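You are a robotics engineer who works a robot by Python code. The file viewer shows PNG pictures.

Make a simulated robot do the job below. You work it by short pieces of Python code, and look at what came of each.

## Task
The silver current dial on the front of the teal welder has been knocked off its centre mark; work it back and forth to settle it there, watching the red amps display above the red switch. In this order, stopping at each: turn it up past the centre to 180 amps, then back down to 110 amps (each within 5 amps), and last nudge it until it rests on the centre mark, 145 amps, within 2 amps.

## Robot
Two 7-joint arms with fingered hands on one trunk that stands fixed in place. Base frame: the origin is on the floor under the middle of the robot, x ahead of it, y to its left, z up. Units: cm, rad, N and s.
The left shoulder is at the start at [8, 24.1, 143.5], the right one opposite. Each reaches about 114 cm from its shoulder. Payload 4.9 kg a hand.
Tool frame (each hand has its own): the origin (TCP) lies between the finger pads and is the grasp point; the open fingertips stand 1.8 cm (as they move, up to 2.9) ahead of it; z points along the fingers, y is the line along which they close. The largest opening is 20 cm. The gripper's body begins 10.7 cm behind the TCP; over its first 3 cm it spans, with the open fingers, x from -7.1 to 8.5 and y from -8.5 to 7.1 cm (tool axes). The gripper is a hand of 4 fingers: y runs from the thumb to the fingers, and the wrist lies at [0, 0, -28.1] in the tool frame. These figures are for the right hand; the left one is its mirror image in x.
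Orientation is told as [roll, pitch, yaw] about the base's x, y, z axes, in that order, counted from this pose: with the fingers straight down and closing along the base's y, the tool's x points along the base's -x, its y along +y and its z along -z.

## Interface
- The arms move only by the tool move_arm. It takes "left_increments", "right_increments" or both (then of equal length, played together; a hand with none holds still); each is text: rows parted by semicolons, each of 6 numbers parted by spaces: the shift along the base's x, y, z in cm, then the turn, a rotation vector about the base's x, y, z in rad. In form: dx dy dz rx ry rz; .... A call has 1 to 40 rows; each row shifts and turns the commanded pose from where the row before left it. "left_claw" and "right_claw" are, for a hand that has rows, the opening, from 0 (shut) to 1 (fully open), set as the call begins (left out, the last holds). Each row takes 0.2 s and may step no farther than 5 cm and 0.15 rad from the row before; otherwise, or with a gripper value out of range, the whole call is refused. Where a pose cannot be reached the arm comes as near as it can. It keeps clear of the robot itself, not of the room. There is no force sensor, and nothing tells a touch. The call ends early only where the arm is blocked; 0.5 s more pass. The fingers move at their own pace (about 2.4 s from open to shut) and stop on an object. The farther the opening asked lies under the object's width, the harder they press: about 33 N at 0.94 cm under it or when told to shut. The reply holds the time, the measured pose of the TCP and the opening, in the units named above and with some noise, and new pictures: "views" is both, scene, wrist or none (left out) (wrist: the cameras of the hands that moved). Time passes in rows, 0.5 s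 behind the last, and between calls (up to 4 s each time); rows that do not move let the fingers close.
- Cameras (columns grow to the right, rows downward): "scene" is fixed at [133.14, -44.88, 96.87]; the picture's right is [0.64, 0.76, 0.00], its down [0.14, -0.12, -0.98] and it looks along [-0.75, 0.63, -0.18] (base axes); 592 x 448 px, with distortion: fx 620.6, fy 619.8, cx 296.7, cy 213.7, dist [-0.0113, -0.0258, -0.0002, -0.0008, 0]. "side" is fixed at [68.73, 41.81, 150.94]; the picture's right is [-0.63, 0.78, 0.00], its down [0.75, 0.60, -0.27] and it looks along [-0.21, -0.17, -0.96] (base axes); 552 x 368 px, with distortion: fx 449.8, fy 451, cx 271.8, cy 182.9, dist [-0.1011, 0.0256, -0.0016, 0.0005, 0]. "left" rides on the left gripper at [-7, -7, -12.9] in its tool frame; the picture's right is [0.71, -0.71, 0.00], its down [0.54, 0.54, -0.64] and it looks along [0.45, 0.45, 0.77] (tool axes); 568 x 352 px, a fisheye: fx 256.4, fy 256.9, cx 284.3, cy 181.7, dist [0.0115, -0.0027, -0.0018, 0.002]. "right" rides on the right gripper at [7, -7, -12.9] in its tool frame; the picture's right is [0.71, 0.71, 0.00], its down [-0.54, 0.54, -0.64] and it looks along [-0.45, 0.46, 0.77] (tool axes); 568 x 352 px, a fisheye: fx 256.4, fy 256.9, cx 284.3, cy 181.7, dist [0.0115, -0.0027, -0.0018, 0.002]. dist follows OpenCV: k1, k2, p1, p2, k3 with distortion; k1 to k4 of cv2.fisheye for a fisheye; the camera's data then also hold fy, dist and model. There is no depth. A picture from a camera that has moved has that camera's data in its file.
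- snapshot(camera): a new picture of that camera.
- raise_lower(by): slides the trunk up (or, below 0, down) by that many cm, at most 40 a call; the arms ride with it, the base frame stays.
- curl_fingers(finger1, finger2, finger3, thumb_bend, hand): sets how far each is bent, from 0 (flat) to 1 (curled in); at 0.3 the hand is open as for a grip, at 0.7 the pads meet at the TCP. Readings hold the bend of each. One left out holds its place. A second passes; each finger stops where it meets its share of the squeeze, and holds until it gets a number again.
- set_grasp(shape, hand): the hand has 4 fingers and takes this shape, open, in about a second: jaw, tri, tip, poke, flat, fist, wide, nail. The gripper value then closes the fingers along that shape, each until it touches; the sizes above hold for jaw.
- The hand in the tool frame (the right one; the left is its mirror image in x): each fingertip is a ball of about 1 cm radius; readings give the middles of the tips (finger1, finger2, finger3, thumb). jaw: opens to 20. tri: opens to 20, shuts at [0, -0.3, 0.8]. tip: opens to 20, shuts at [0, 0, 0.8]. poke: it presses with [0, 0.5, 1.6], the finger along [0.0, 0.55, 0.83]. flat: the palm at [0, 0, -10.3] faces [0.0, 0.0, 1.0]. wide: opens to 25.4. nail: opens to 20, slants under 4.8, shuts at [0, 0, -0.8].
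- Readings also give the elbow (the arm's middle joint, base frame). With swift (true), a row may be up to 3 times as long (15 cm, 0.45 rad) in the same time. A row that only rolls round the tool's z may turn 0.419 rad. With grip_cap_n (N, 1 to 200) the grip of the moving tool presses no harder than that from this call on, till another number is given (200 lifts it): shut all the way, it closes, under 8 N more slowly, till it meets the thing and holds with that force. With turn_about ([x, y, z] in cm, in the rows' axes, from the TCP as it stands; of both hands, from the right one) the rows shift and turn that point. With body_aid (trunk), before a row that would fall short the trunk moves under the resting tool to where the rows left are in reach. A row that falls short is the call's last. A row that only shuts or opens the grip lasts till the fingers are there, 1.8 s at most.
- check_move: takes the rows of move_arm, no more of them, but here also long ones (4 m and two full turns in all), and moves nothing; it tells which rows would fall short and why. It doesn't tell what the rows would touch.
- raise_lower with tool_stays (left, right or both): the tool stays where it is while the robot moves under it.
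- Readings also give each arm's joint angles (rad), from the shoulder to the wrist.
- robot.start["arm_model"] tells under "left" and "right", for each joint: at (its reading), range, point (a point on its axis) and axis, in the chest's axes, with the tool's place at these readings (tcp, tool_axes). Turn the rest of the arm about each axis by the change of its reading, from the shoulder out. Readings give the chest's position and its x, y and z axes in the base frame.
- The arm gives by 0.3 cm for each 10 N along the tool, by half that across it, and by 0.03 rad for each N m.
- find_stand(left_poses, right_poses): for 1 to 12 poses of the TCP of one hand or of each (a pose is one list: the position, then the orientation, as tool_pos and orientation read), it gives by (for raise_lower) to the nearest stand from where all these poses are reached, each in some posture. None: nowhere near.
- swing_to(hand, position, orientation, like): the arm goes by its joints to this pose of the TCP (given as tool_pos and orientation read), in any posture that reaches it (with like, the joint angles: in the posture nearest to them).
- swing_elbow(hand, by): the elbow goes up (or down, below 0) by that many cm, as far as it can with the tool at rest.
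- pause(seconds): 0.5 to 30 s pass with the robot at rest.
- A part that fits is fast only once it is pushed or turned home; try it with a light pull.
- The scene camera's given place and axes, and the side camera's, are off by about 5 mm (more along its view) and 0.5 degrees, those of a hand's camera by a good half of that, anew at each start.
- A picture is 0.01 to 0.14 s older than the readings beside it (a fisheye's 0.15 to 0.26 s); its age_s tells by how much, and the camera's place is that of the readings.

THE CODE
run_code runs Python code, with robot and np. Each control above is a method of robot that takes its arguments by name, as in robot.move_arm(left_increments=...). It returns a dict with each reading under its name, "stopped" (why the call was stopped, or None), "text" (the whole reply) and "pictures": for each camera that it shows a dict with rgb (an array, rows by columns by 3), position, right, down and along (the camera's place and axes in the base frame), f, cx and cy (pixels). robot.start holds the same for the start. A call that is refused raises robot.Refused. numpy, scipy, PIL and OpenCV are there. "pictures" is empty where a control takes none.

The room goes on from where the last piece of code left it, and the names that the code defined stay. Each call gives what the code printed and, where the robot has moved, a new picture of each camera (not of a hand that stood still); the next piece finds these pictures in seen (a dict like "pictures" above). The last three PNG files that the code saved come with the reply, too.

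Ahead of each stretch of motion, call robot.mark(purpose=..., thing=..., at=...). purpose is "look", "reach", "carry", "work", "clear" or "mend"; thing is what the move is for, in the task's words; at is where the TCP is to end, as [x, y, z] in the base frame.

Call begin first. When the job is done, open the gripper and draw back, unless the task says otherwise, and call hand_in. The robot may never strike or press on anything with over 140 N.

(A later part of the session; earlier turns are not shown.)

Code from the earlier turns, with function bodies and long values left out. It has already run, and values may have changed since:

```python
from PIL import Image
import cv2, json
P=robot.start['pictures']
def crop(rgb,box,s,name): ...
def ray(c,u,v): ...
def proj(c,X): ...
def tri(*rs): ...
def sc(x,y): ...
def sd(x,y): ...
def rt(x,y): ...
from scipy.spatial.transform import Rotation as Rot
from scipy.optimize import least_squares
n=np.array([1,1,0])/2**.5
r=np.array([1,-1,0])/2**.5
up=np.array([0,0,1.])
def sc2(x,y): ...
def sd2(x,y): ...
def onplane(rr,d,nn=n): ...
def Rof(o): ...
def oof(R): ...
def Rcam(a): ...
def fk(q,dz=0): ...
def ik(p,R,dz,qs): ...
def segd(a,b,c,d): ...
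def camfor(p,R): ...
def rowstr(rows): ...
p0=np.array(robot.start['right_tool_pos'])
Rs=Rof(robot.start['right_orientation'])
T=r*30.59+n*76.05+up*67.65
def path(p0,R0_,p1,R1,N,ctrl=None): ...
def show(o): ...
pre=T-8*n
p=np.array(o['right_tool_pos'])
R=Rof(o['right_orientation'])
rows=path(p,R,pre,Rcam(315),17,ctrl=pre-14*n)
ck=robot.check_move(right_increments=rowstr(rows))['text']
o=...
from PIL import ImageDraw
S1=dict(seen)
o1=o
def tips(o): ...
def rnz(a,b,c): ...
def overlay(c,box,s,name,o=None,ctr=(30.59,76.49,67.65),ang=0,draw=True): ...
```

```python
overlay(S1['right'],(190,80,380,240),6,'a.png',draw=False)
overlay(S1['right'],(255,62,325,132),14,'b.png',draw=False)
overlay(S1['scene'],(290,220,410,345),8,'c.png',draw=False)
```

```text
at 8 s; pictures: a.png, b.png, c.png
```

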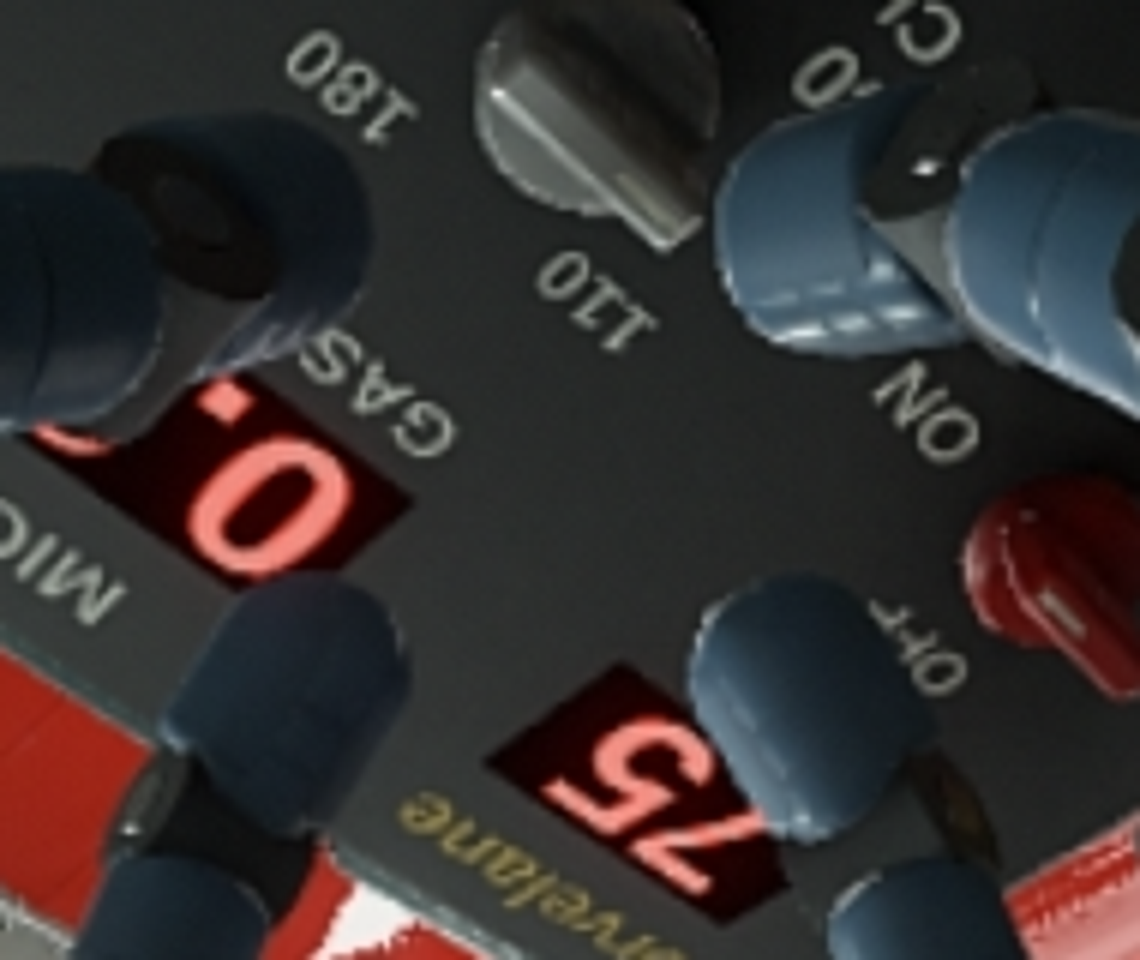

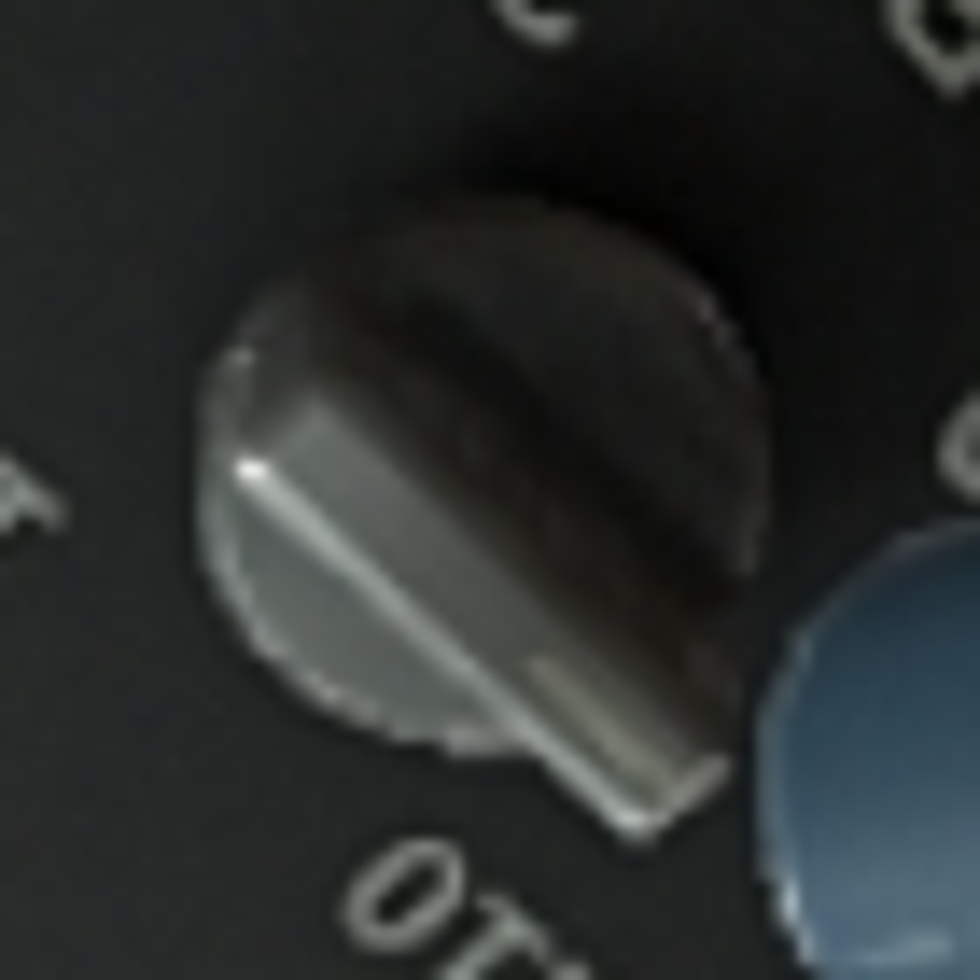

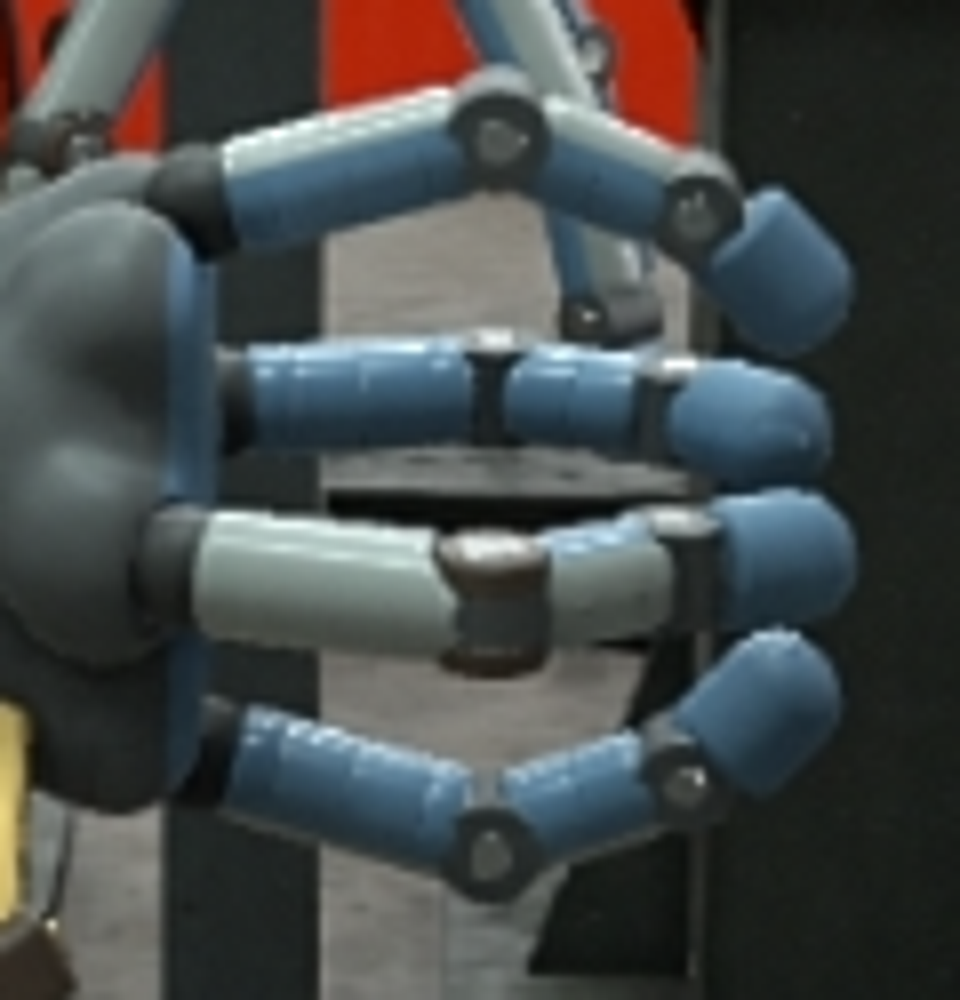

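```python
def px(box,s): return lambda x,y: np.array([box[0]+x/s-.5,box[1]+y/s-.5])
H=px((190,80),6);Hb=px((255,62),14);Sc=px((290,220),8);Sd=px((155,240),10);Sc2=px((425,250),18);Sd2=px((185,295),20);Sc3=px((430,180),14);Sc0=px((400,140),5);Sd0=px((100,270),4);H0=px((240,130),5)
def adj(c,e,local=False):
    c=dict(c);B=np.array([c['right'],c['down'],c['along']]).T
    c['position']=np.array(c['position'])+B@e[:3];B=B@Rot.from_rotvec(e[3:]).as_matrix()
    c['right'],c['down'],c['along']=B.T;return c
pp=np.array(o1['right_tool_pos']);RR=Rof(o1['right_orientation'])
tool=lambda *v: pp+RR@np.array(v)
names=dict(rho=(4.05,.3),zt=(.8,.2),r1=(5.1,1),z1=(-1,1),r2=(6.6,1),z2=(-5,2),w=(1.15,.2),dr=(30.6,2),dn=(76.5,2),dz=(67.3,2),hl=(1.87,.3),ht=(.45,.15),dd=(1.92,.3),pn=(79.5,2),a_r=(17.4,3),a_b=(75,3),a_t=(79.5,3),g_r=(27,5),br=(31,3),bn=(77.5,3),bz=(58.5,3),pr=(39.7,2),pl=(8.5,2),pt=(85,2),pb=(54,2),yaw=(0,.02),th=(0,.05))
keys=list(names)
def model(x):
    v=dict(zip(keys,x[18:]));g=type('g',(),v)
    cs=adj(S1['scene'],x[0:6]);cd=adj(S1['side'],x[6:12]);ch=adj(S1['right'],x[12:18]);ch0=adj(P['right'],x[12:18])
    W=lambda a,b,c: rnz(a,b+g.yaw*(a-30.6),c)
    f1,f2,f3,th=tool(g.rho,0,g.zt),tool(0,g.rho,g.zt),tool(-g.rho,0,g.zt),tool(0,-g.rho,g.zt)
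    bar=lambda a,b,c: W(g.dr+a*g.hl,g.dn+c*g.dd,g.dz+b*g.ht-a*g.hl*g.th)
    ob=[(ch,th,H(258,228),1.5),(ch,f1,H(832,238),1.5),(ch,f3,H(315,668),1.5),(ch,f2,H(787,668),1.5),
    (cs,f3,Sc(790,288),.8),(cs,f2,Sc(772,422),.6),(cs,th,Sc(793,556),.6),(cs,f1,Sc(778,692),.8),
    (cd,th,Sd(250,282),.8),(cd,f2,Sd(712,242),.8),(cd,f3,Sd(447,243),.8),(cd,f1,Sd(515,287),.8),
    (cs,tool(-g.r1,-g.w,g.z1),Sc(695,212),.4),(cs,tool(g.r1,-g.w,g.z1),Sc(688,780),.4),(cs,tool(-g.r2,-g.w,g.z2),Sc(497,137),.4),(cs,tool(g.r2,-g.w,g.z2),Sc(490,852),.4),
    (cd,tool(-g.w,-g.r1,g.z1),Sd(185,152),.4),(cd,tool(-g.w,g.r1,g.z1),Sd(787,121),.4),
    (cs,bar(1,1,0),Sc2(222,718),.5),(cs,bar(-1,1,0),Sc2(162,577),.5),(cs,bar(1,-1,0),Sc2(225,805),.6),(cs,bar(1,1,1),Sc2(462,722),.6),(cs,bar(-1,1,1),Sc2(385,577),.6),
    (cd,bar(1,1,0),Sd2(235,290),.5),(cd,bar(-1,1,0),Sd2(648,252),.5),(cd,bar(1,1,1),Sd2(258,497),.5),(cd,bar(-1,1,1),Sd2(668,462),.5),
    (ch,bar(1,1,0),Hb(235,470),.8),(ch,bar(-1,1,0),Hb(640,840),.8),(ch,bar(1,-1,0),Hb(318,395),.8),(ch,bar(-1,-1,0),Hb(730,765),.8),
    (ch,W(g.a_r,g.pn,g.a_b),H(620,662),.6),(ch,W(g.a_r,g.pn,g.a_t),H(487,762),.6),(ch,W(g.g_r,g.pn,g.a_b),H(413,502),.6),
    (cs,W(g.a_r,g.pn,g.a_b),Sc3(235,615),.6),(cs,W(g.a_r,g.pn,g.a_t),Sc3(250,260),.6),(cs,W(g.g_r,g.pn,g.a_b),Sc3(312,705),.6),(cs,W(g.g_r,g.pn,g.a_t),Sc3(338,355),.6),
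    (cs,W(g.br,g.bn,g.bz),Sc0(210,1000),.8),(ch0,W(g.br,g.bn,g.bz),H0(357,668),1),(ch,W(g.br,g.bn,g.bz),np.array([358.5,40]),1.5),
    (cs,W(g.pr,g.pn,g.pt),Sc0(360,235),.7),(cd,W(g.pr,g.pn,g.pt),Sd0(113,265),.7),(cs,W(g.pl,g.pn,g.pt),Sc0(200,118),.7),(cd,W(g.pl,g.pn,g.pt),Sd0(988,172),.7),
    (cs,W(g.pr,g.pn,g.pb),Sc0(312,1278),.7),(ch0,W(g.pr,g.pn,g.pb),H0(178,605),1)]
    return np.concatenate([(proj(c,X)[0]-u)/s for c,X,u,s in ob])
x0=np.r_[np.zeros(18),[names[k][0] for k in keys]]
sg=np.r_[[.4,.4,.7,.007,.007,.007]*2,[.25,.25,.3,.005,.005,.005],[names[k][1] for k in keys]]
s=least_squares(lambda x:np.r_[model(x),(x-x0)/sg],x0,x_scale=sg)
sd_=np.sqrt(np.diag(np.linalg.inv(s.jac.T@s.jac)))
print(s.x[:18].reshape(3,6));print({k:(round(float(a),3),round(float(b),3)) for k,a,b in zip(keys,s.x[18:],sd_[18:])});print(model(s.x).round(1))
E=s.x[:18].reshape(3,6);G=dict(zip(keys,s.x[18:]))
```

```text
[[ 0.208  0.334 -0.233 -0.004  0.001  0.006]
 [-0.064 -0.294  0.634 -0.001 -0.    -0.014]
 [ 0.262  0.253 -0.242  0.003  0.005 -0.   ]]
{'rho': (4.227, 0.051), 'zt': (1.09, 0.124), 'r1': (5.669, 0.045), 'z1': (-0.901, 0.127), 'r2': (7.351, 0.062), 'z2': (-4.691, 0.129), 'w': (0.993, 0.134), 'dr': (30.413, 0.054), 'dn': (76.571, 0.143), 'dz': (66.761, 0.051), 'hl': (1.879, 0.03), 'ht': (0.39, 0.03), 'dd': (1.942, 0.059), 'pn': (79.57, 0.147), 'a_r': (20.841, 0.109), 'a_b': (75.315, 0.077), 'a_t': (79.542, 0.098), 'g_r': (26.792, 0.099), 'br': (30.49, 0.141), 'bn': (77.868, 0.193), 'bz': (58.127, 0.124), 'pr': (39.629, 0.132), 'pl': (8.285, 0.178), 'pt': (84.272, 0.126), 'pb': (53.154, 0.156), 'yaw': (0.009, 0.004), 'th': (0.01, 0.014)}
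[-0.3  1.4  0.3  0.1 -0.4  0.4 -0.2  0.4  0.  -0.8  0.4  1.7  1.1 -0.5  0.4  0.   1.6 -0.5  1.5 -0.2  1.4 -0.8  1.2 -0.9 -1.   3.3 -2.1 -1.4  0.2
 -0.4 -0.2 -0.5 -3.9  4.4  0.9 -0.8  0.7 -0.8  0.5  0.3  0.  -0.7 -0.5 -0.7  0.1  0.6  0.5 -1.   0.6 -1.2 -0.6  0.4  0.1 -0.1  0.3 -0.6 -0.2 -0.
  0.5 -1.1 -0.6  0.2  0.3  0.3 -0.1 -0.3  0.3  0.1  0.9 -0.9  0.8  0.6  1.8  0.7  0.5 -0.7  0.1 -0.1  0.2 -0.6 -0.2  0.   0.2  0.1 -0.2 -1.8 -2.5
 -0.4 -0.3  0.1 -0.6  0.  -0.   0.2]
at 8 s; pictures: none, as the robot has not moved
```

```python
def res2(x):
    m=model(x); m[[16,17,32,33]]*=0.15; return np.r_[m,(x-x0)/sg]
s=least_squares(res2,s.x,x_scale=sg)
E=s.x[:18].reshape(3,6);G=dict(zip(keys,s.x[18:]));print(E,{k:round(float(G[k]),3) for k in ('dr','dn','dz','pn','yaw','th','zt','ht','hl')})
ctr=(G['dr'],G['dn'],G['dz'])
T=rnz(G['dr'],G['dn']-0.2,G['dz'])
robot.mark(purpose='reach',thing='silver current dial',at=[float(x) for x in T])
p=np.array(o['right_tool_pos']);R=Rof(o['right_orientation'])
mid=T-2.6*n
rows=path(p,R,mid,Rcam(315),5,ctrl=mid-2.5*n)
o=robot.move_arm(right_increments=rowstr(rows),views='both');show(o)
S2={k:robot.snapshot(camera=k)['pictures'][k] for k in ('scene','side','right')};o2=o
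overlay(adj(S2['right'],E[2]),(200,70,370,230),6,'a.png',o,ctr)
overlay(adj(S2['scene'],E[0]),(385,235,470,335),9,'b.png',o,ctr)
overlay(adj(S2['side'],E[1]),(165,265,255,335),10,'c.png',o,ctr)
```

```text
[[ 0.045  0.278 -0.132 -0.005  0.003  0.007]
 [-0.003 -0.271  0.578 -0.002  0.003 -0.001]
 [ 0.264  0.264 -0.191  0.004  0.005  0.   ]] {'dr': 30.383, 'dn': 76.556, 'dz': 66.749, 'pn': 79.558, 'yaw': 0.002, 'th': 0.01, 'zt': 1.077, 'ht': 0.387, 'hl': 1.881}
time_s 9.4
stopped None
right_tool_pos [73.84, 30.53, 66.68]
right_orientation [2.985, -1.569, -2.194]
right_gripper_width 5.73
right_bend [0.58, 0.58, 0.59, 0.59]
right_fingertips [[3.9, 0.01, 0.77], [-0.03, 3.92, 0.85], [-3.83, 0.05, 0.89], [0.04, -3.91, 0.85]]
right_joint angles [-0.086, 0.461, -1.018, 0.969, 0.782, 0.347, -1.923]
right_elbow [29.74, -18.58, 83.77]
r,n,z 30.624794693189372 73.80073475243996 66.68 cam angle -45.016740310056285 z axis r,up -0.0056015499544336544 0.0017743467113339184
at 9 s; pictures: scene, right, side, a.png, b.png, c.png
```

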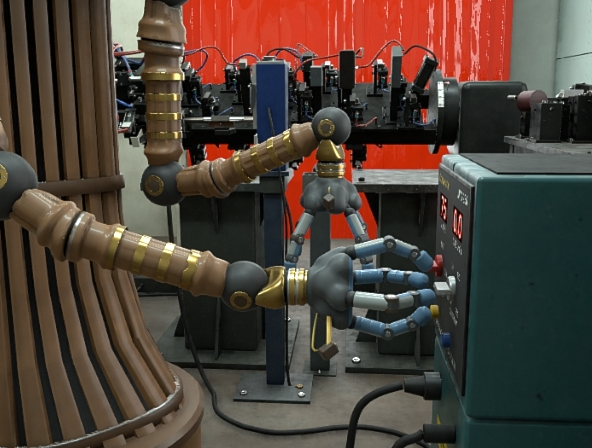

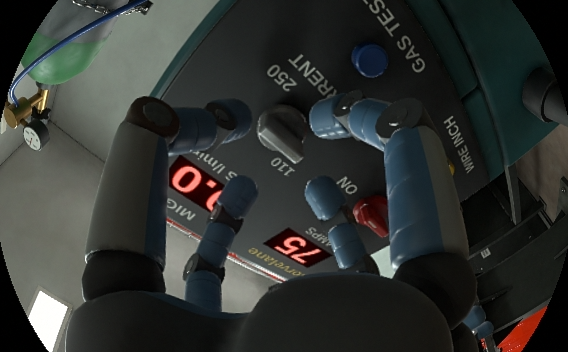

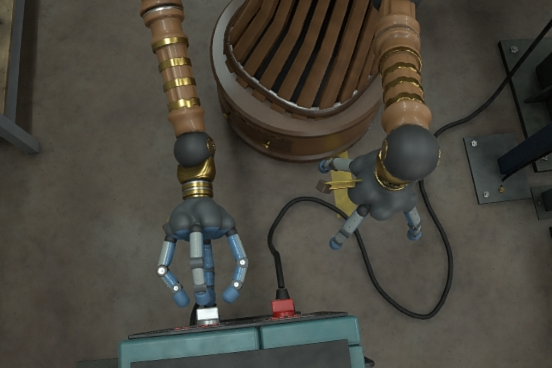

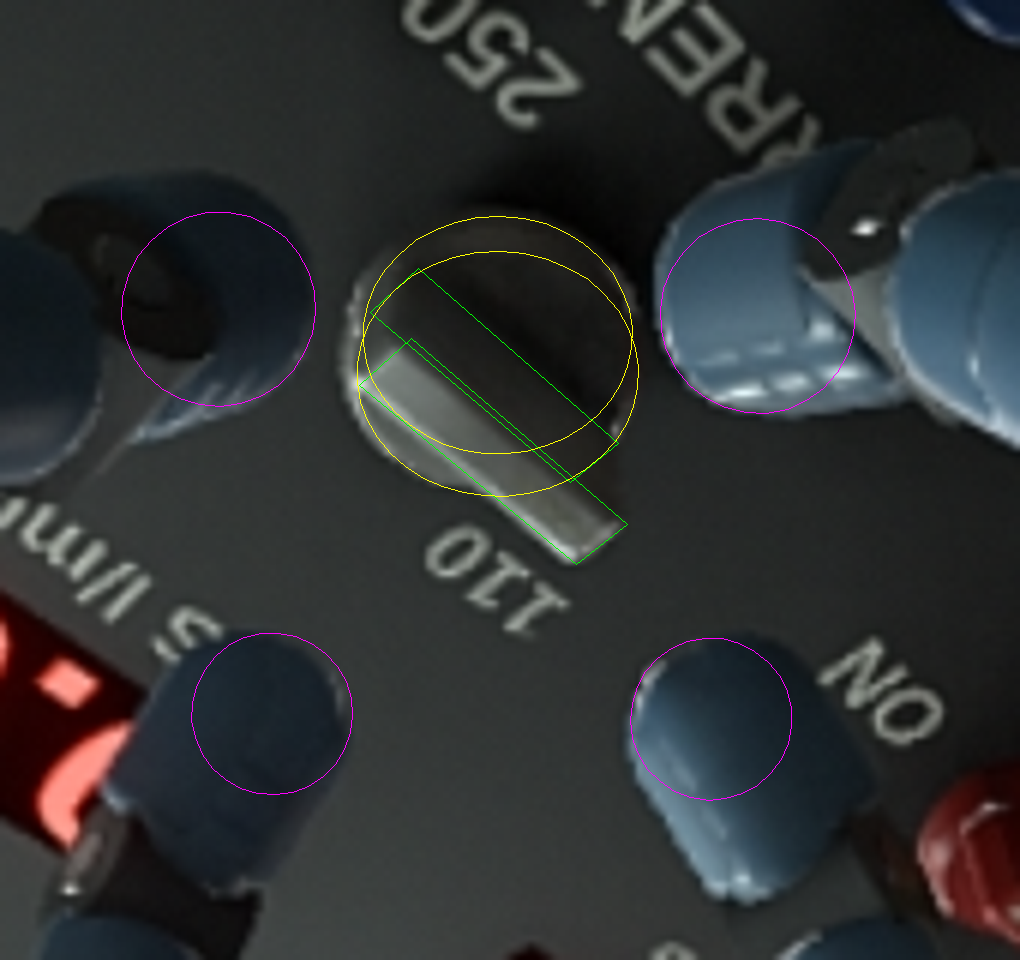

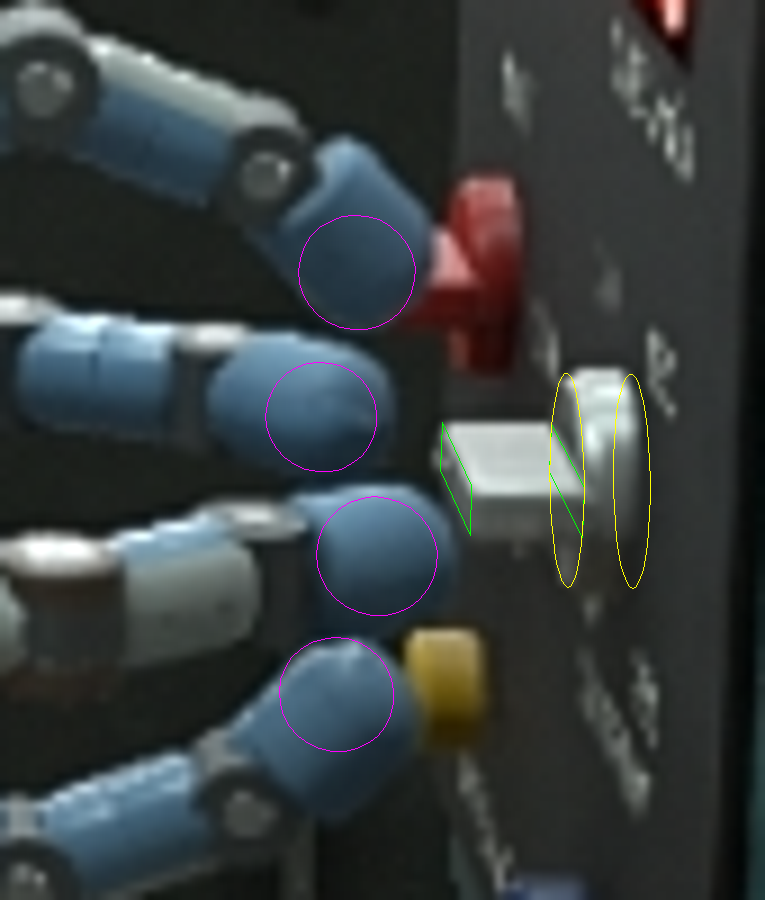

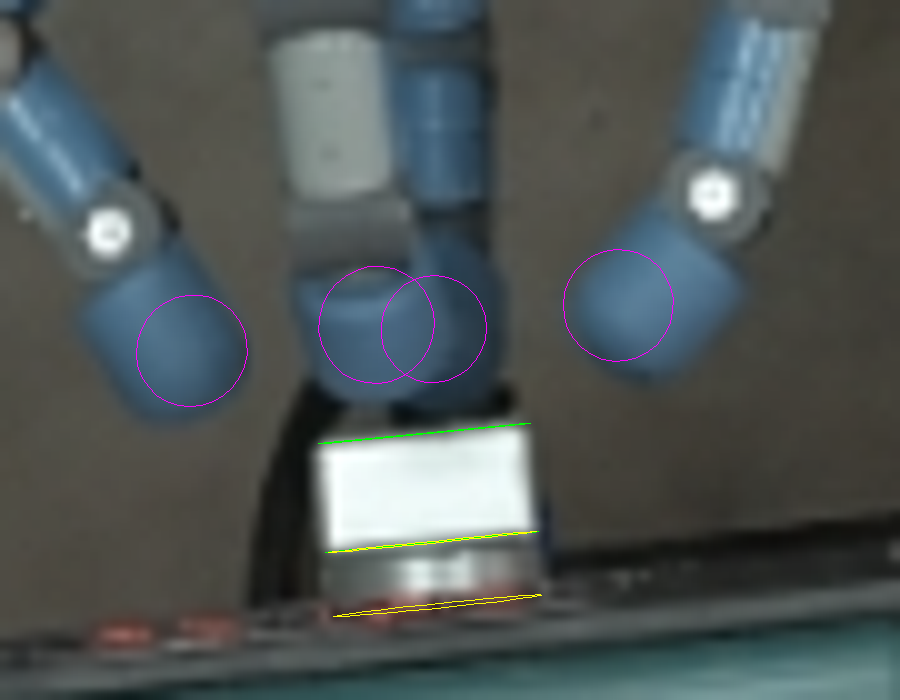

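```python
ctr=(30.43,76.556,66.77)
T=rnz(30.43,76.3,66.77)
cmd=rnz(30.59,73.82,66.66)
Rc=Rot.from_rotvec(up*0.005).as_matrix()@Rcam(315)
print(Rc[:,2]@r)
rows=path(cmd,Rc,T,Rcam(315),4,ctrl=T-1.2*n)
o=robot.move_arm(right_increments=rowstr(rows));show(o)
p=np.array(o['right_tool_pos'])
if o['stopped'] is None and np.linalg.norm(p-T)<0.3:
    o=robot.move_arm(right_increments='0 0 0 0 0 0',right_claw=0,grip_cap_n=18);show(o)
def look(tag=None,ang=0):
    S={k:robot.snapshot(camera=k)['pictures'][k] for k in ('scene','side','right')}
    overlay(adj(S['right'],E[2]),(200,90,370,280),5,'a.png',o,ctr,ang)
    overlay(adj(S['scene'],E[0]),(385,185,475,335),7,'b.png',draw=False)
    overlay(adj(S['side'],E[1]),(165,265,255,335),10,'c.png',draw=False)
    return S
S3=look();o3=o
```

```text
-0.004999979166692656
time_s 10.6
stopped None
right_tool_pos [75.37, 32.34, 66.76]
right_orientation [2.338, -1.57, -1.554]
right_gripper_width 5.73
right_bend [0.58, 0.58, 0.59, 0.59]
right_fingertips [[3.9, 0.01, 0.77], [-0.03, 3.92, 0.85], [-3.83, 0.05, 0.89], [0.04, -3.91, 0.85]]
right_joint angles [-0.183, 0.527, -0.988, 0.859, 0.845, 0.393, -1.923]
right_elbow [31.61, -16.3, 84.47]
r,n,z 30.426804794457137 76.16247140160303 66.76 cam angle -45.032845665546326 z axis r,up 0.0013983211572976687 0.0005527502834299369
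time_s 12.2
stopped None
right_tool_pos [75.36, 32.36, 66.76]
right_orientation [1.974, -1.569, -1.193]
right_gripper_width 2.94
right_bend [0.68, 0.63, 0.68, 0.62]
right_fingertips [[1.53, 0.0, 0.8], [-0.02, 2.83, 0.8], [-1.48, -0.09, 0.77], [0.06, -2.95, 0.8]]
right_joint angles [-0.183, 0.527, -0.988, 0.859, 0.845, 0.393, -1.925]
right_elbow [31.61, -16.3, 84.47]
r,n,z 30.405591591021537 76.16954246941489 66.76 cam angle -45.09484944082336 z axis r,up 0.00439873039826034 0.0007048191871695808
at 12 s; pictures: scene, right, side, a.png, b.png, c.png
```

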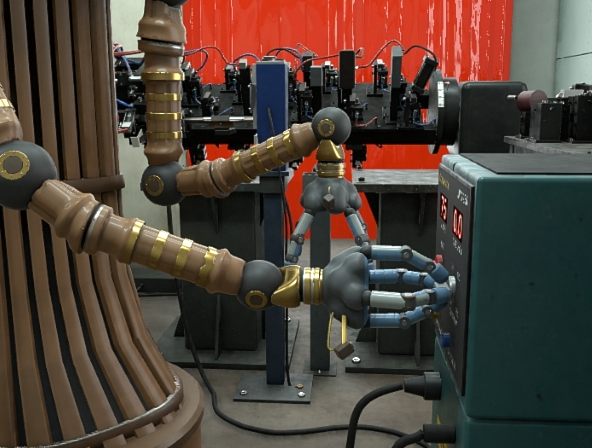

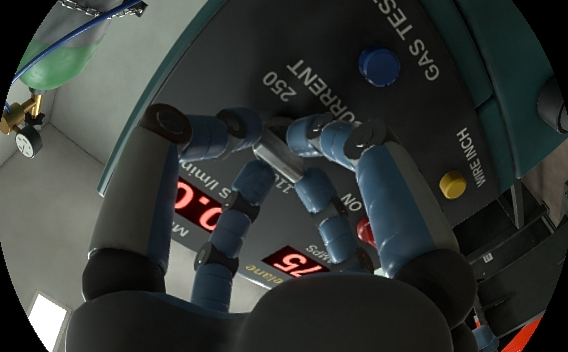

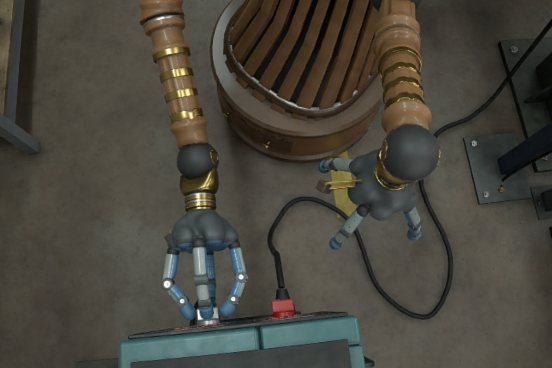

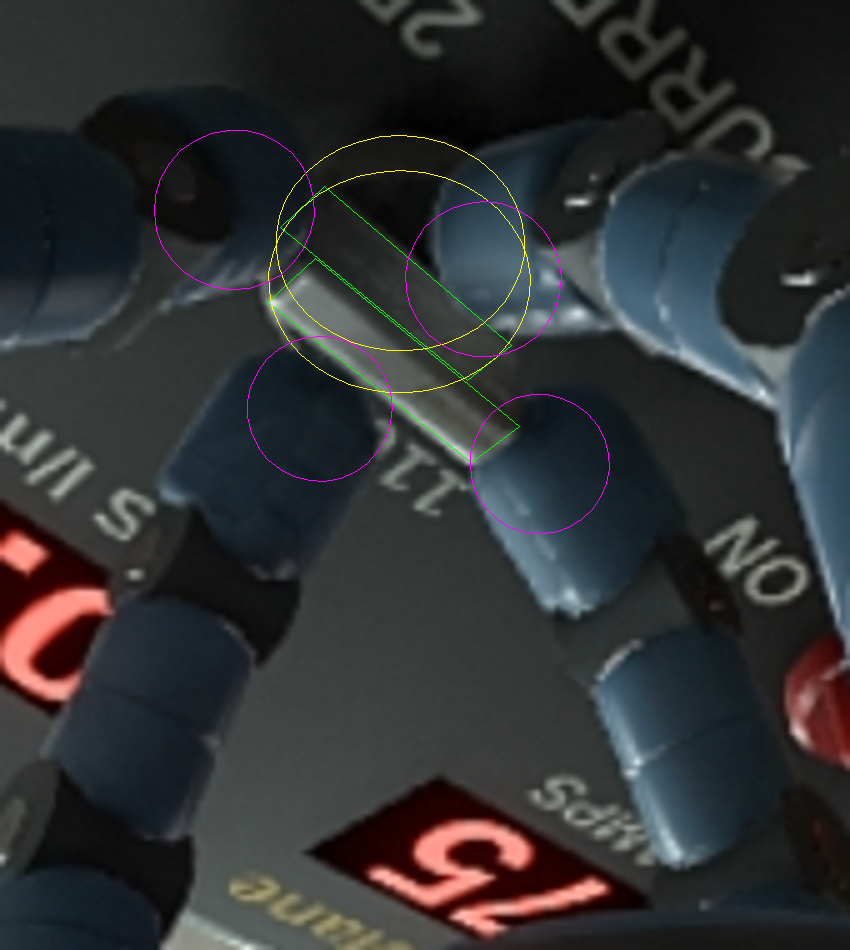

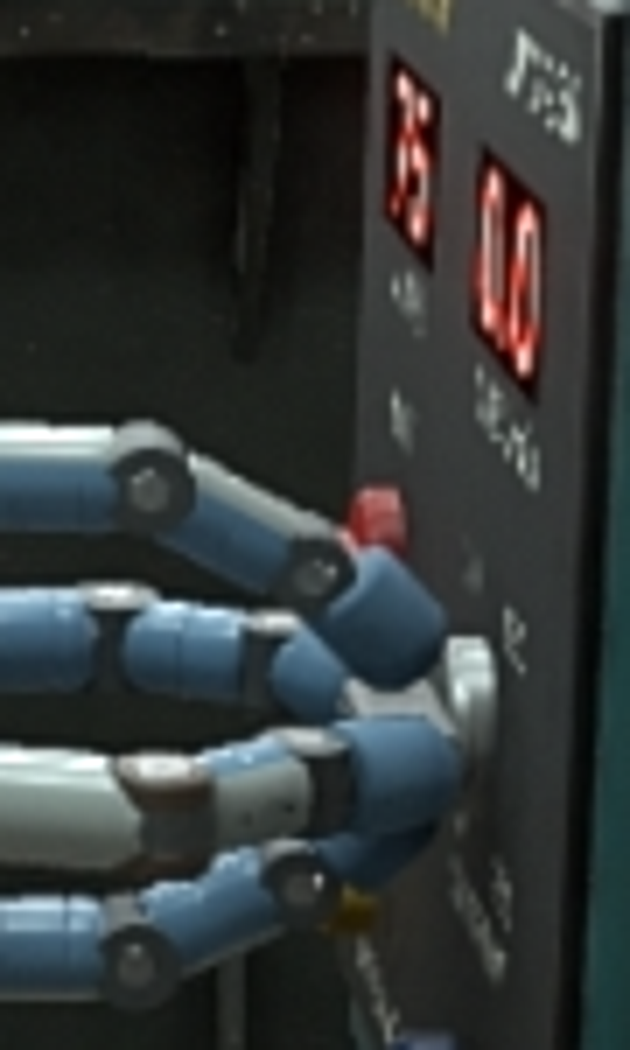

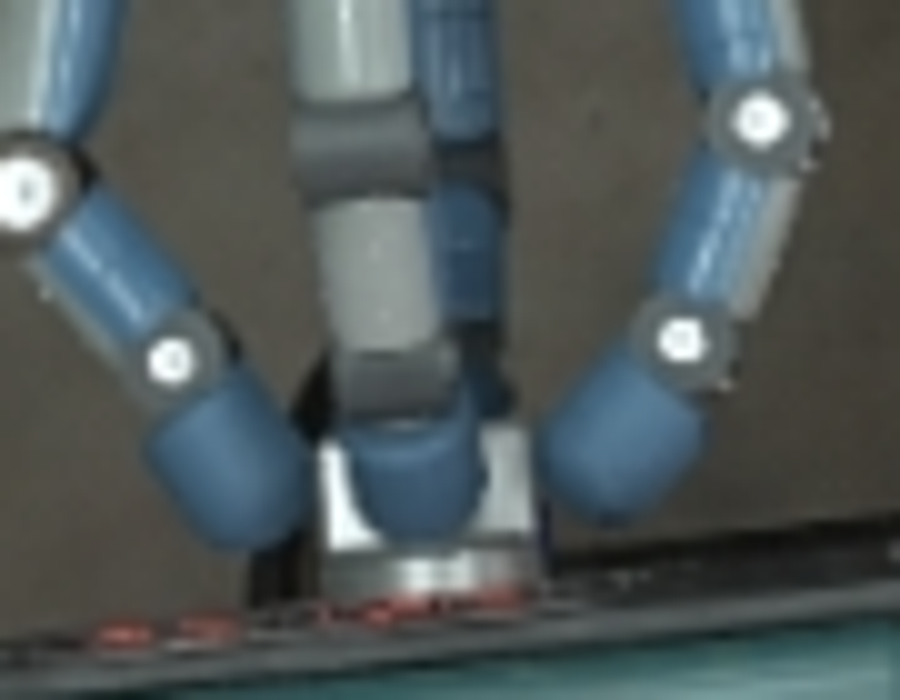

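```python
turned=0.
def turn(deg,N):
    global turned,o
    s=np.linspace(0,1,N+1); s=0.6*(3*s**2-2*s**3)+0.4*s
    rows=[np.r_[0,0,0,n*np.radians(deg)*d] for d in np.diff(s)]
    o=robot.move_arm(right_increments=rowstr(rows));turned+=deg;show(o);print('turned',turned)
def rect(c,name,r0=8,r1=40,z0=58,z1=84,s=30):
    rr,zz=np.meshgrid(np.arange(r0,r1,1/s),np.arange(z1,z0,-1/s))
    X=rr.reshape(-1,1)*r+zz.reshape(-1,1)*up+79.56*n
    Xc=(X-c['position'])@np.array([c['right'],c['down'],c['along']]).T
    if c['model']=='fisheye':
        rad=np.hypot(Xc[:,0],Xc[:,1]);th=np.arctan2(rad,Xc[:,2]);k=c['dist'];td=th*(1+k[0]*th**2+k[1]*th**4+k[2]*th**6+k[3]*th**8)
        uv=np.c_[c['f']*td*Xc[:,0]/rad+c['cx'],c['fy']*td*Xc[:,1]/rad+c['cy']]
    else: uv=proj(c,X)
    im=cv2.remap(np.asarray(c['rgb']).astype(np.uint8),uv[:,0].reshape(rr.shape).astype(np.float32),uv[:,1].reshape(rr.shape).astype(np.float32),cv2.INTER_CUBIC)
    if name: Image.fromarray(im).save(name)
    return im
def look2(ang):
    S={k:robot.snapshot(camera=k)['pictures'][k] for k in ('scene','right')}
    overlay(adj(S['right'],E[2]),(220,100,350,220),6,'a.png',o,ctr,ang)
    rect(adj(S['right'],E[2]),'b.png')
    overlay(S['scene'],(432,188,468,240),14,'c.png',draw=False)
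    return S
robot.mark(purpose='work',thing='silver current dial: turn up to 180 amps',at=[float(x) for x in T])
turn(105,13)
S4=look2(turned)
```

```text
time_s 15.3
stopped None
right_tool_pos [75.49, 32.3, 66.75]
right_orientation [1.57, 0.264, -0.793]
right_gripper_width 2.9
right_bend [0.7, 0.64, 0.69, 0.62]
right_fingertips [[1.28, 0.04, 0.78], [-0.04, 2.6, 0.71], [-1.22, 0.03, 0.7], [-0.05, -2.83, 0.73]]
right_joint angles [-0.117, 0.606, -1.241, 0.86, 1.169, 0.471, -0.23]
right_elbow [33.91, -17.47, 86.62]
r,n,z 30.53994187944698 76.21903994409794 66.75 cam angle -150.12550200129712 z axis r,up 0.007393970267881938 -0.0007687371178269897
turned 105.0
at 15 s; pictures: scene, right, side, a.png, b.png, c.png
```

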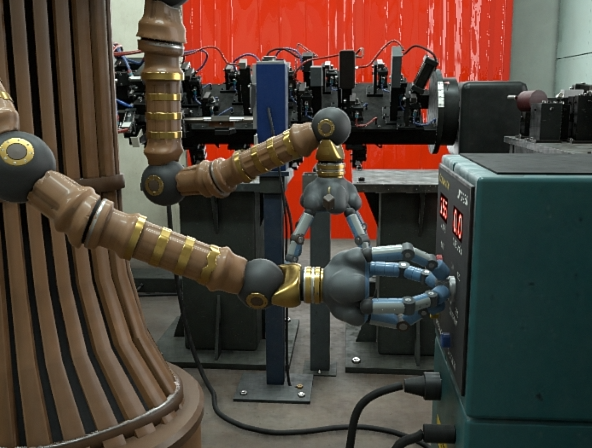

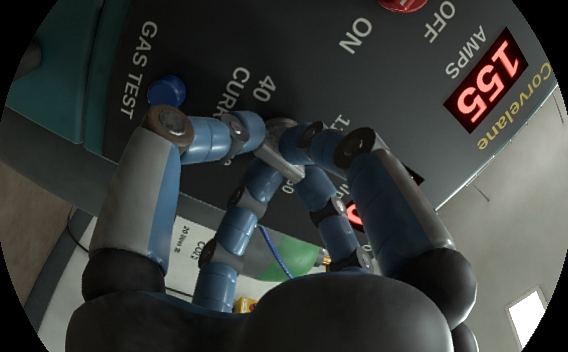

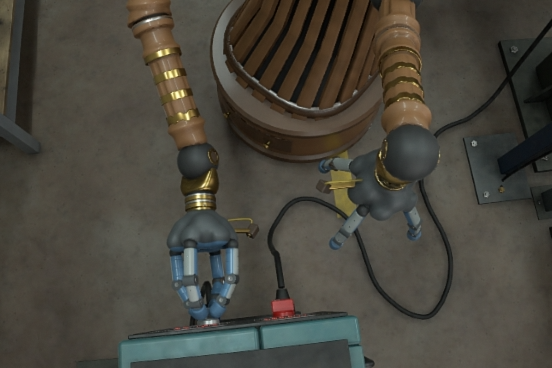

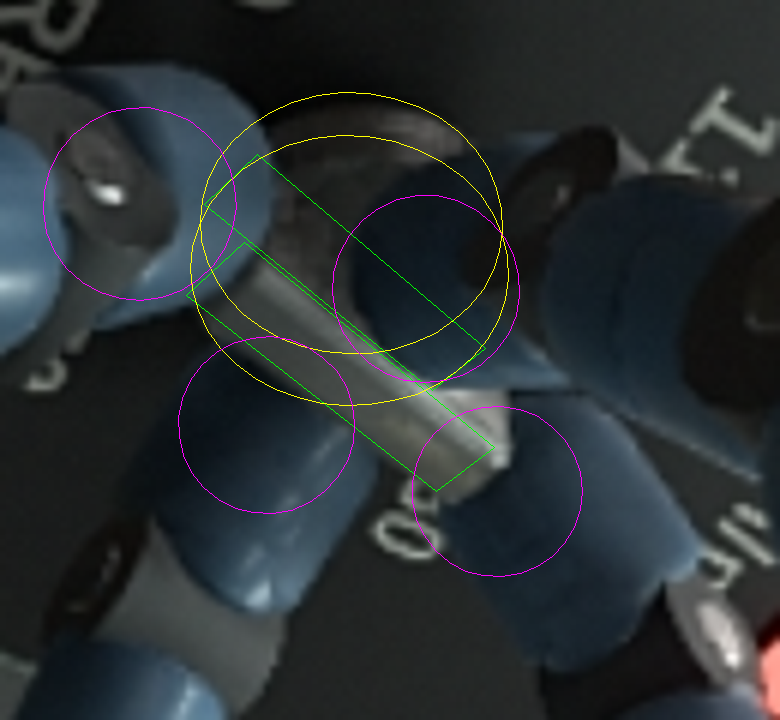

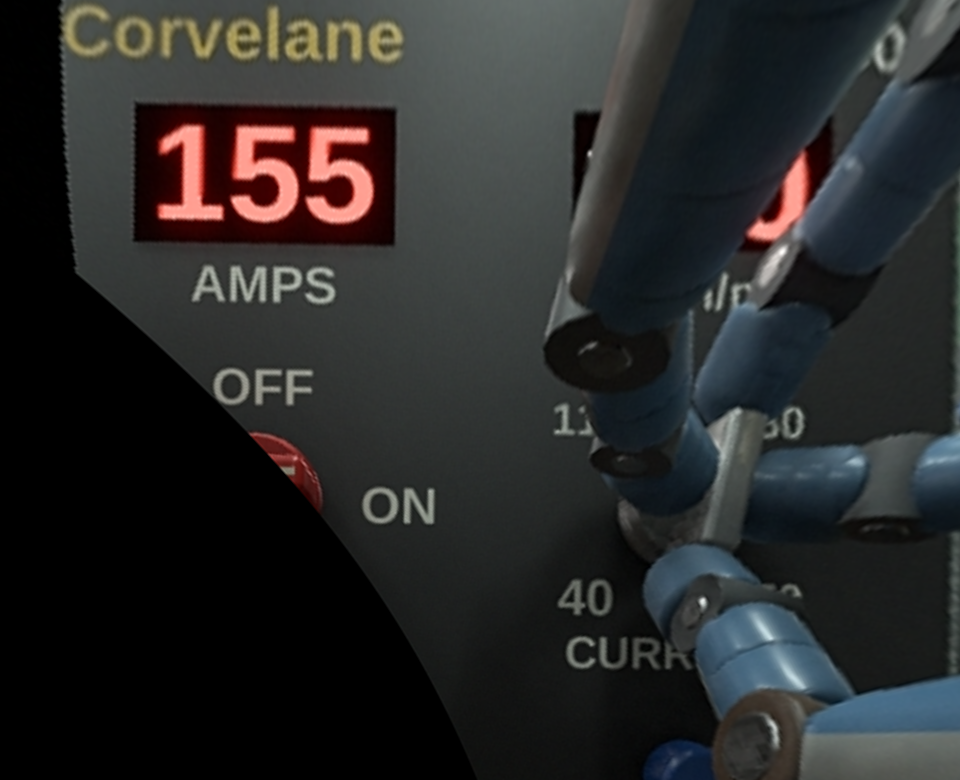

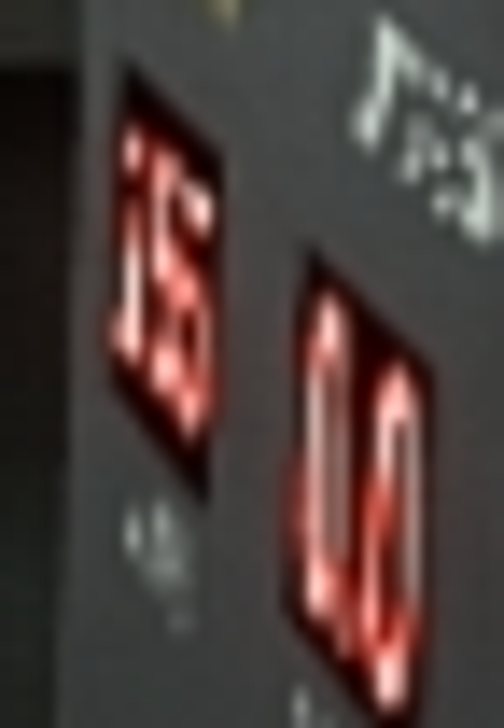

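```python
def avg(cam,k=6):
    L=[robot.snapshot(camera=cam)['pictures'][cam] for _ in range(k)]
    c=dict(L[-1]);c['rgb']=np.mean([np.asarray(l['rgb'],float) for l in L],0);return c
A155=avg('scene')
turn(32,5)
o=robot.pause(seconds=1.0)
S5=look2(turned);A180=avg('scene')
import subprocess;print(subprocess.run("fc-list | grep -i -E 'liberation|arimo|helvet|arial' | head; find / -iname '*Sans*Bold*.ttf' 2>/dev/null | head",shell=True,capture_output=True,text=True).stdout)
```

```text
time_s 16.7
stopped None
right_tool_pos [75.52, 32.25, 66.72]
right_orientation [1.571, 0.822, -0.79]
right_gripper_width 2.93
right_bend [0.7, 0.64, 0.69, 0.62]
right_fingertips [[1.28, 0.04, 0.78], [-0.04, 2.6, 0.71], [-1.22, 0.03, 0.7], [-0.05, -2.83, 0.73]]
right_joint angles [-0.098, 0.635, -1.326, 0.862, 1.253, 0.499, 0.309]
right_elbow [34.83, -17.32, 87.01]
r,n,z 30.596510421941908 76.20489780847421 66.72 cam angle 177.90284507072022 z axis r,up 0.004751011101153128 0.0001386520715881412
turned 137.0
at 18 s; pictures: scene, right, side, a.png, b.png, c.png
```

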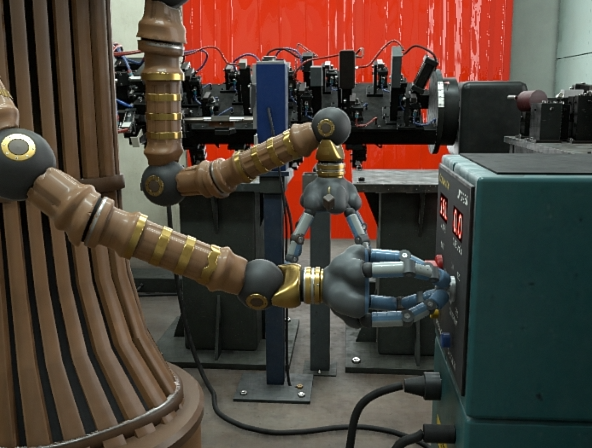

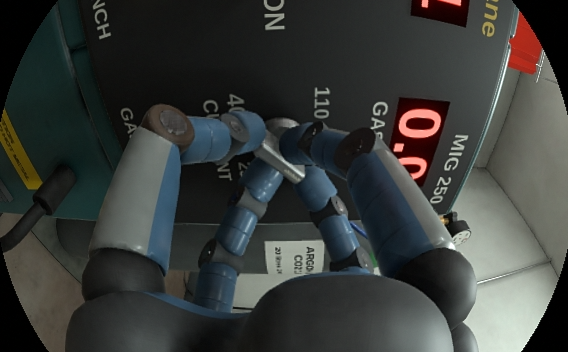

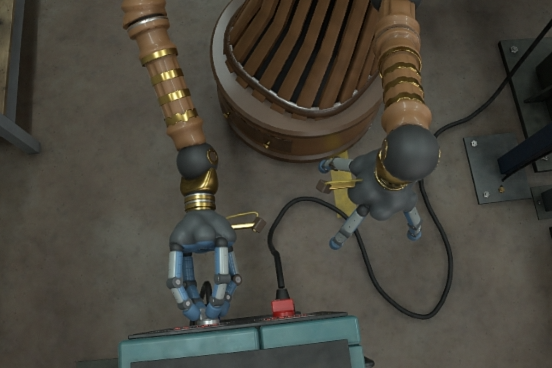

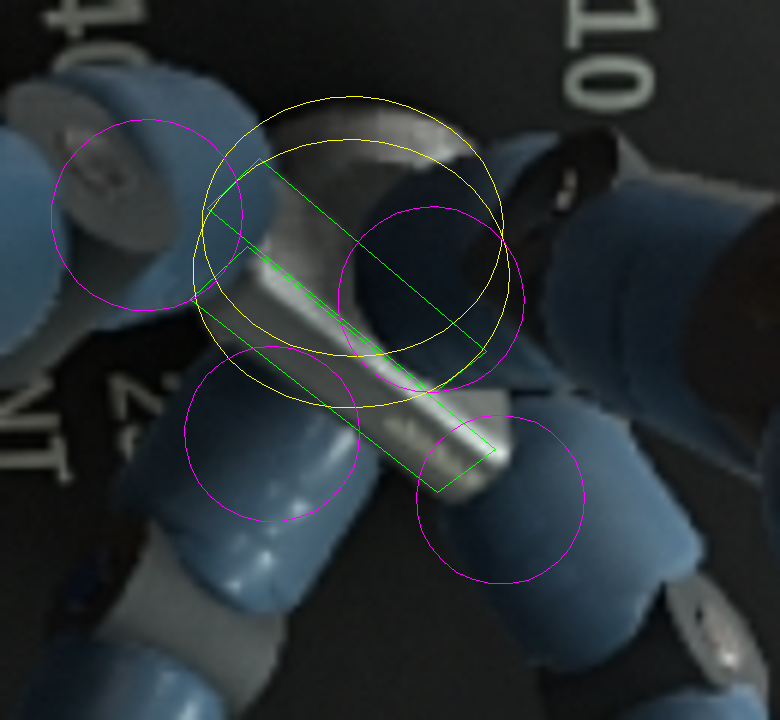

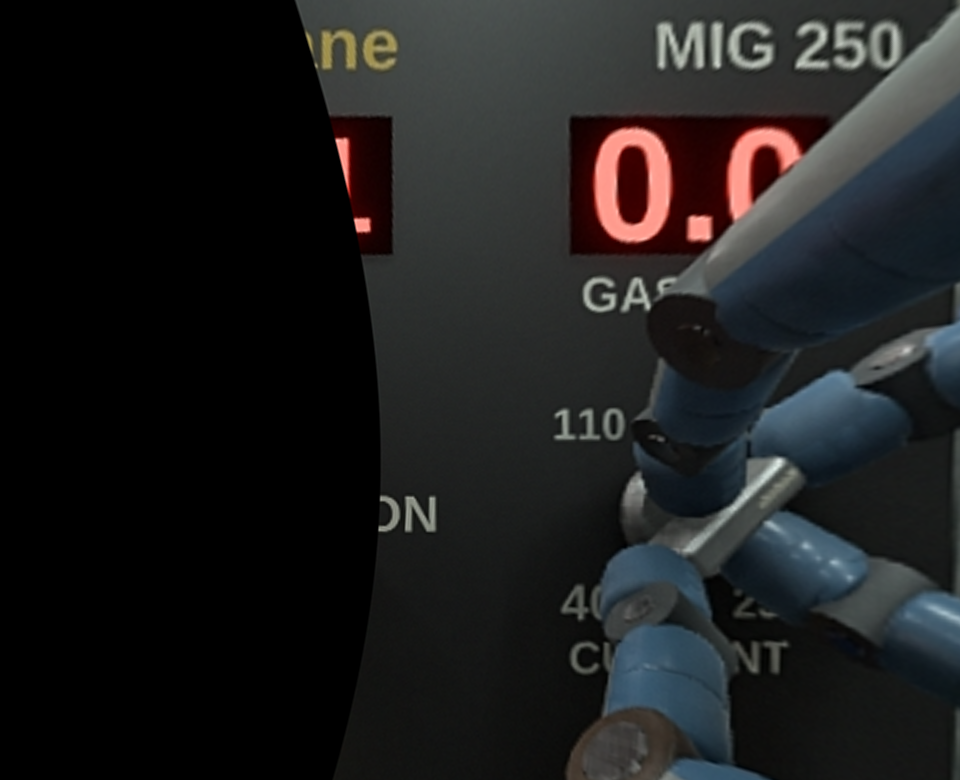

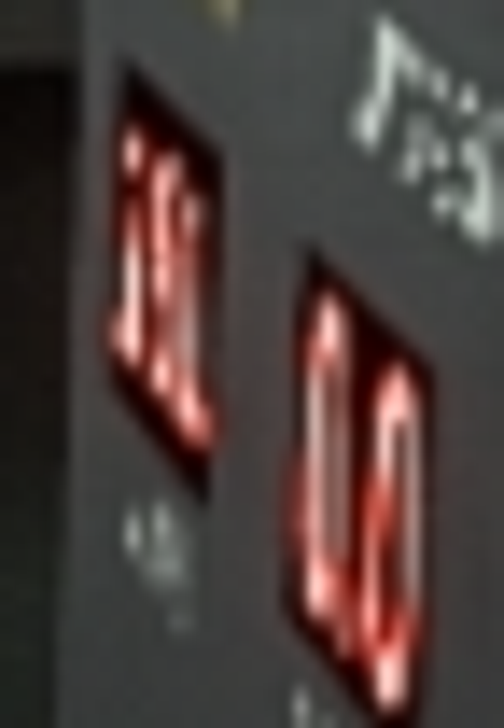

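```python
robot.mark(purpose='work',thing='silver current dial: turn back down to 110 amps',at=[float(x) for x in T])
turn(-92,11)
o=robot.pause(seconds=1.0)
S6=look2(turned)
```

```text
time_s 20.2
stopped None
right_tool_pos [75.32, 32.51, 66.87]
right_orientation [1.577, -0.787, -0.79]
right_gripper_width 2.89
right_bend [0.7, 0.64, 0.69, 0.62]
right_fingertips [[1.24, 0.02, 0.63], [-0.08, 2.61, 0.68], [-1.22, 0.03, 0.7], [-0.05, -2.83, 0.73]]
right_joint angles [-0.145, 0.569, -1.127, 0.852, 1.005, 0.438, -1.203]
right_elbow [32.56, -16.7, 85.96]
r,n,z 30.271241302596092 76.2473242153454 66.87 cam angle -89.90761714750049 z axis r,up 0.00020812604062441135 0.0043795989631882914
turned 45.0
at 21 s; pictures: scene, right, side, a.png, b.png, c.png
```

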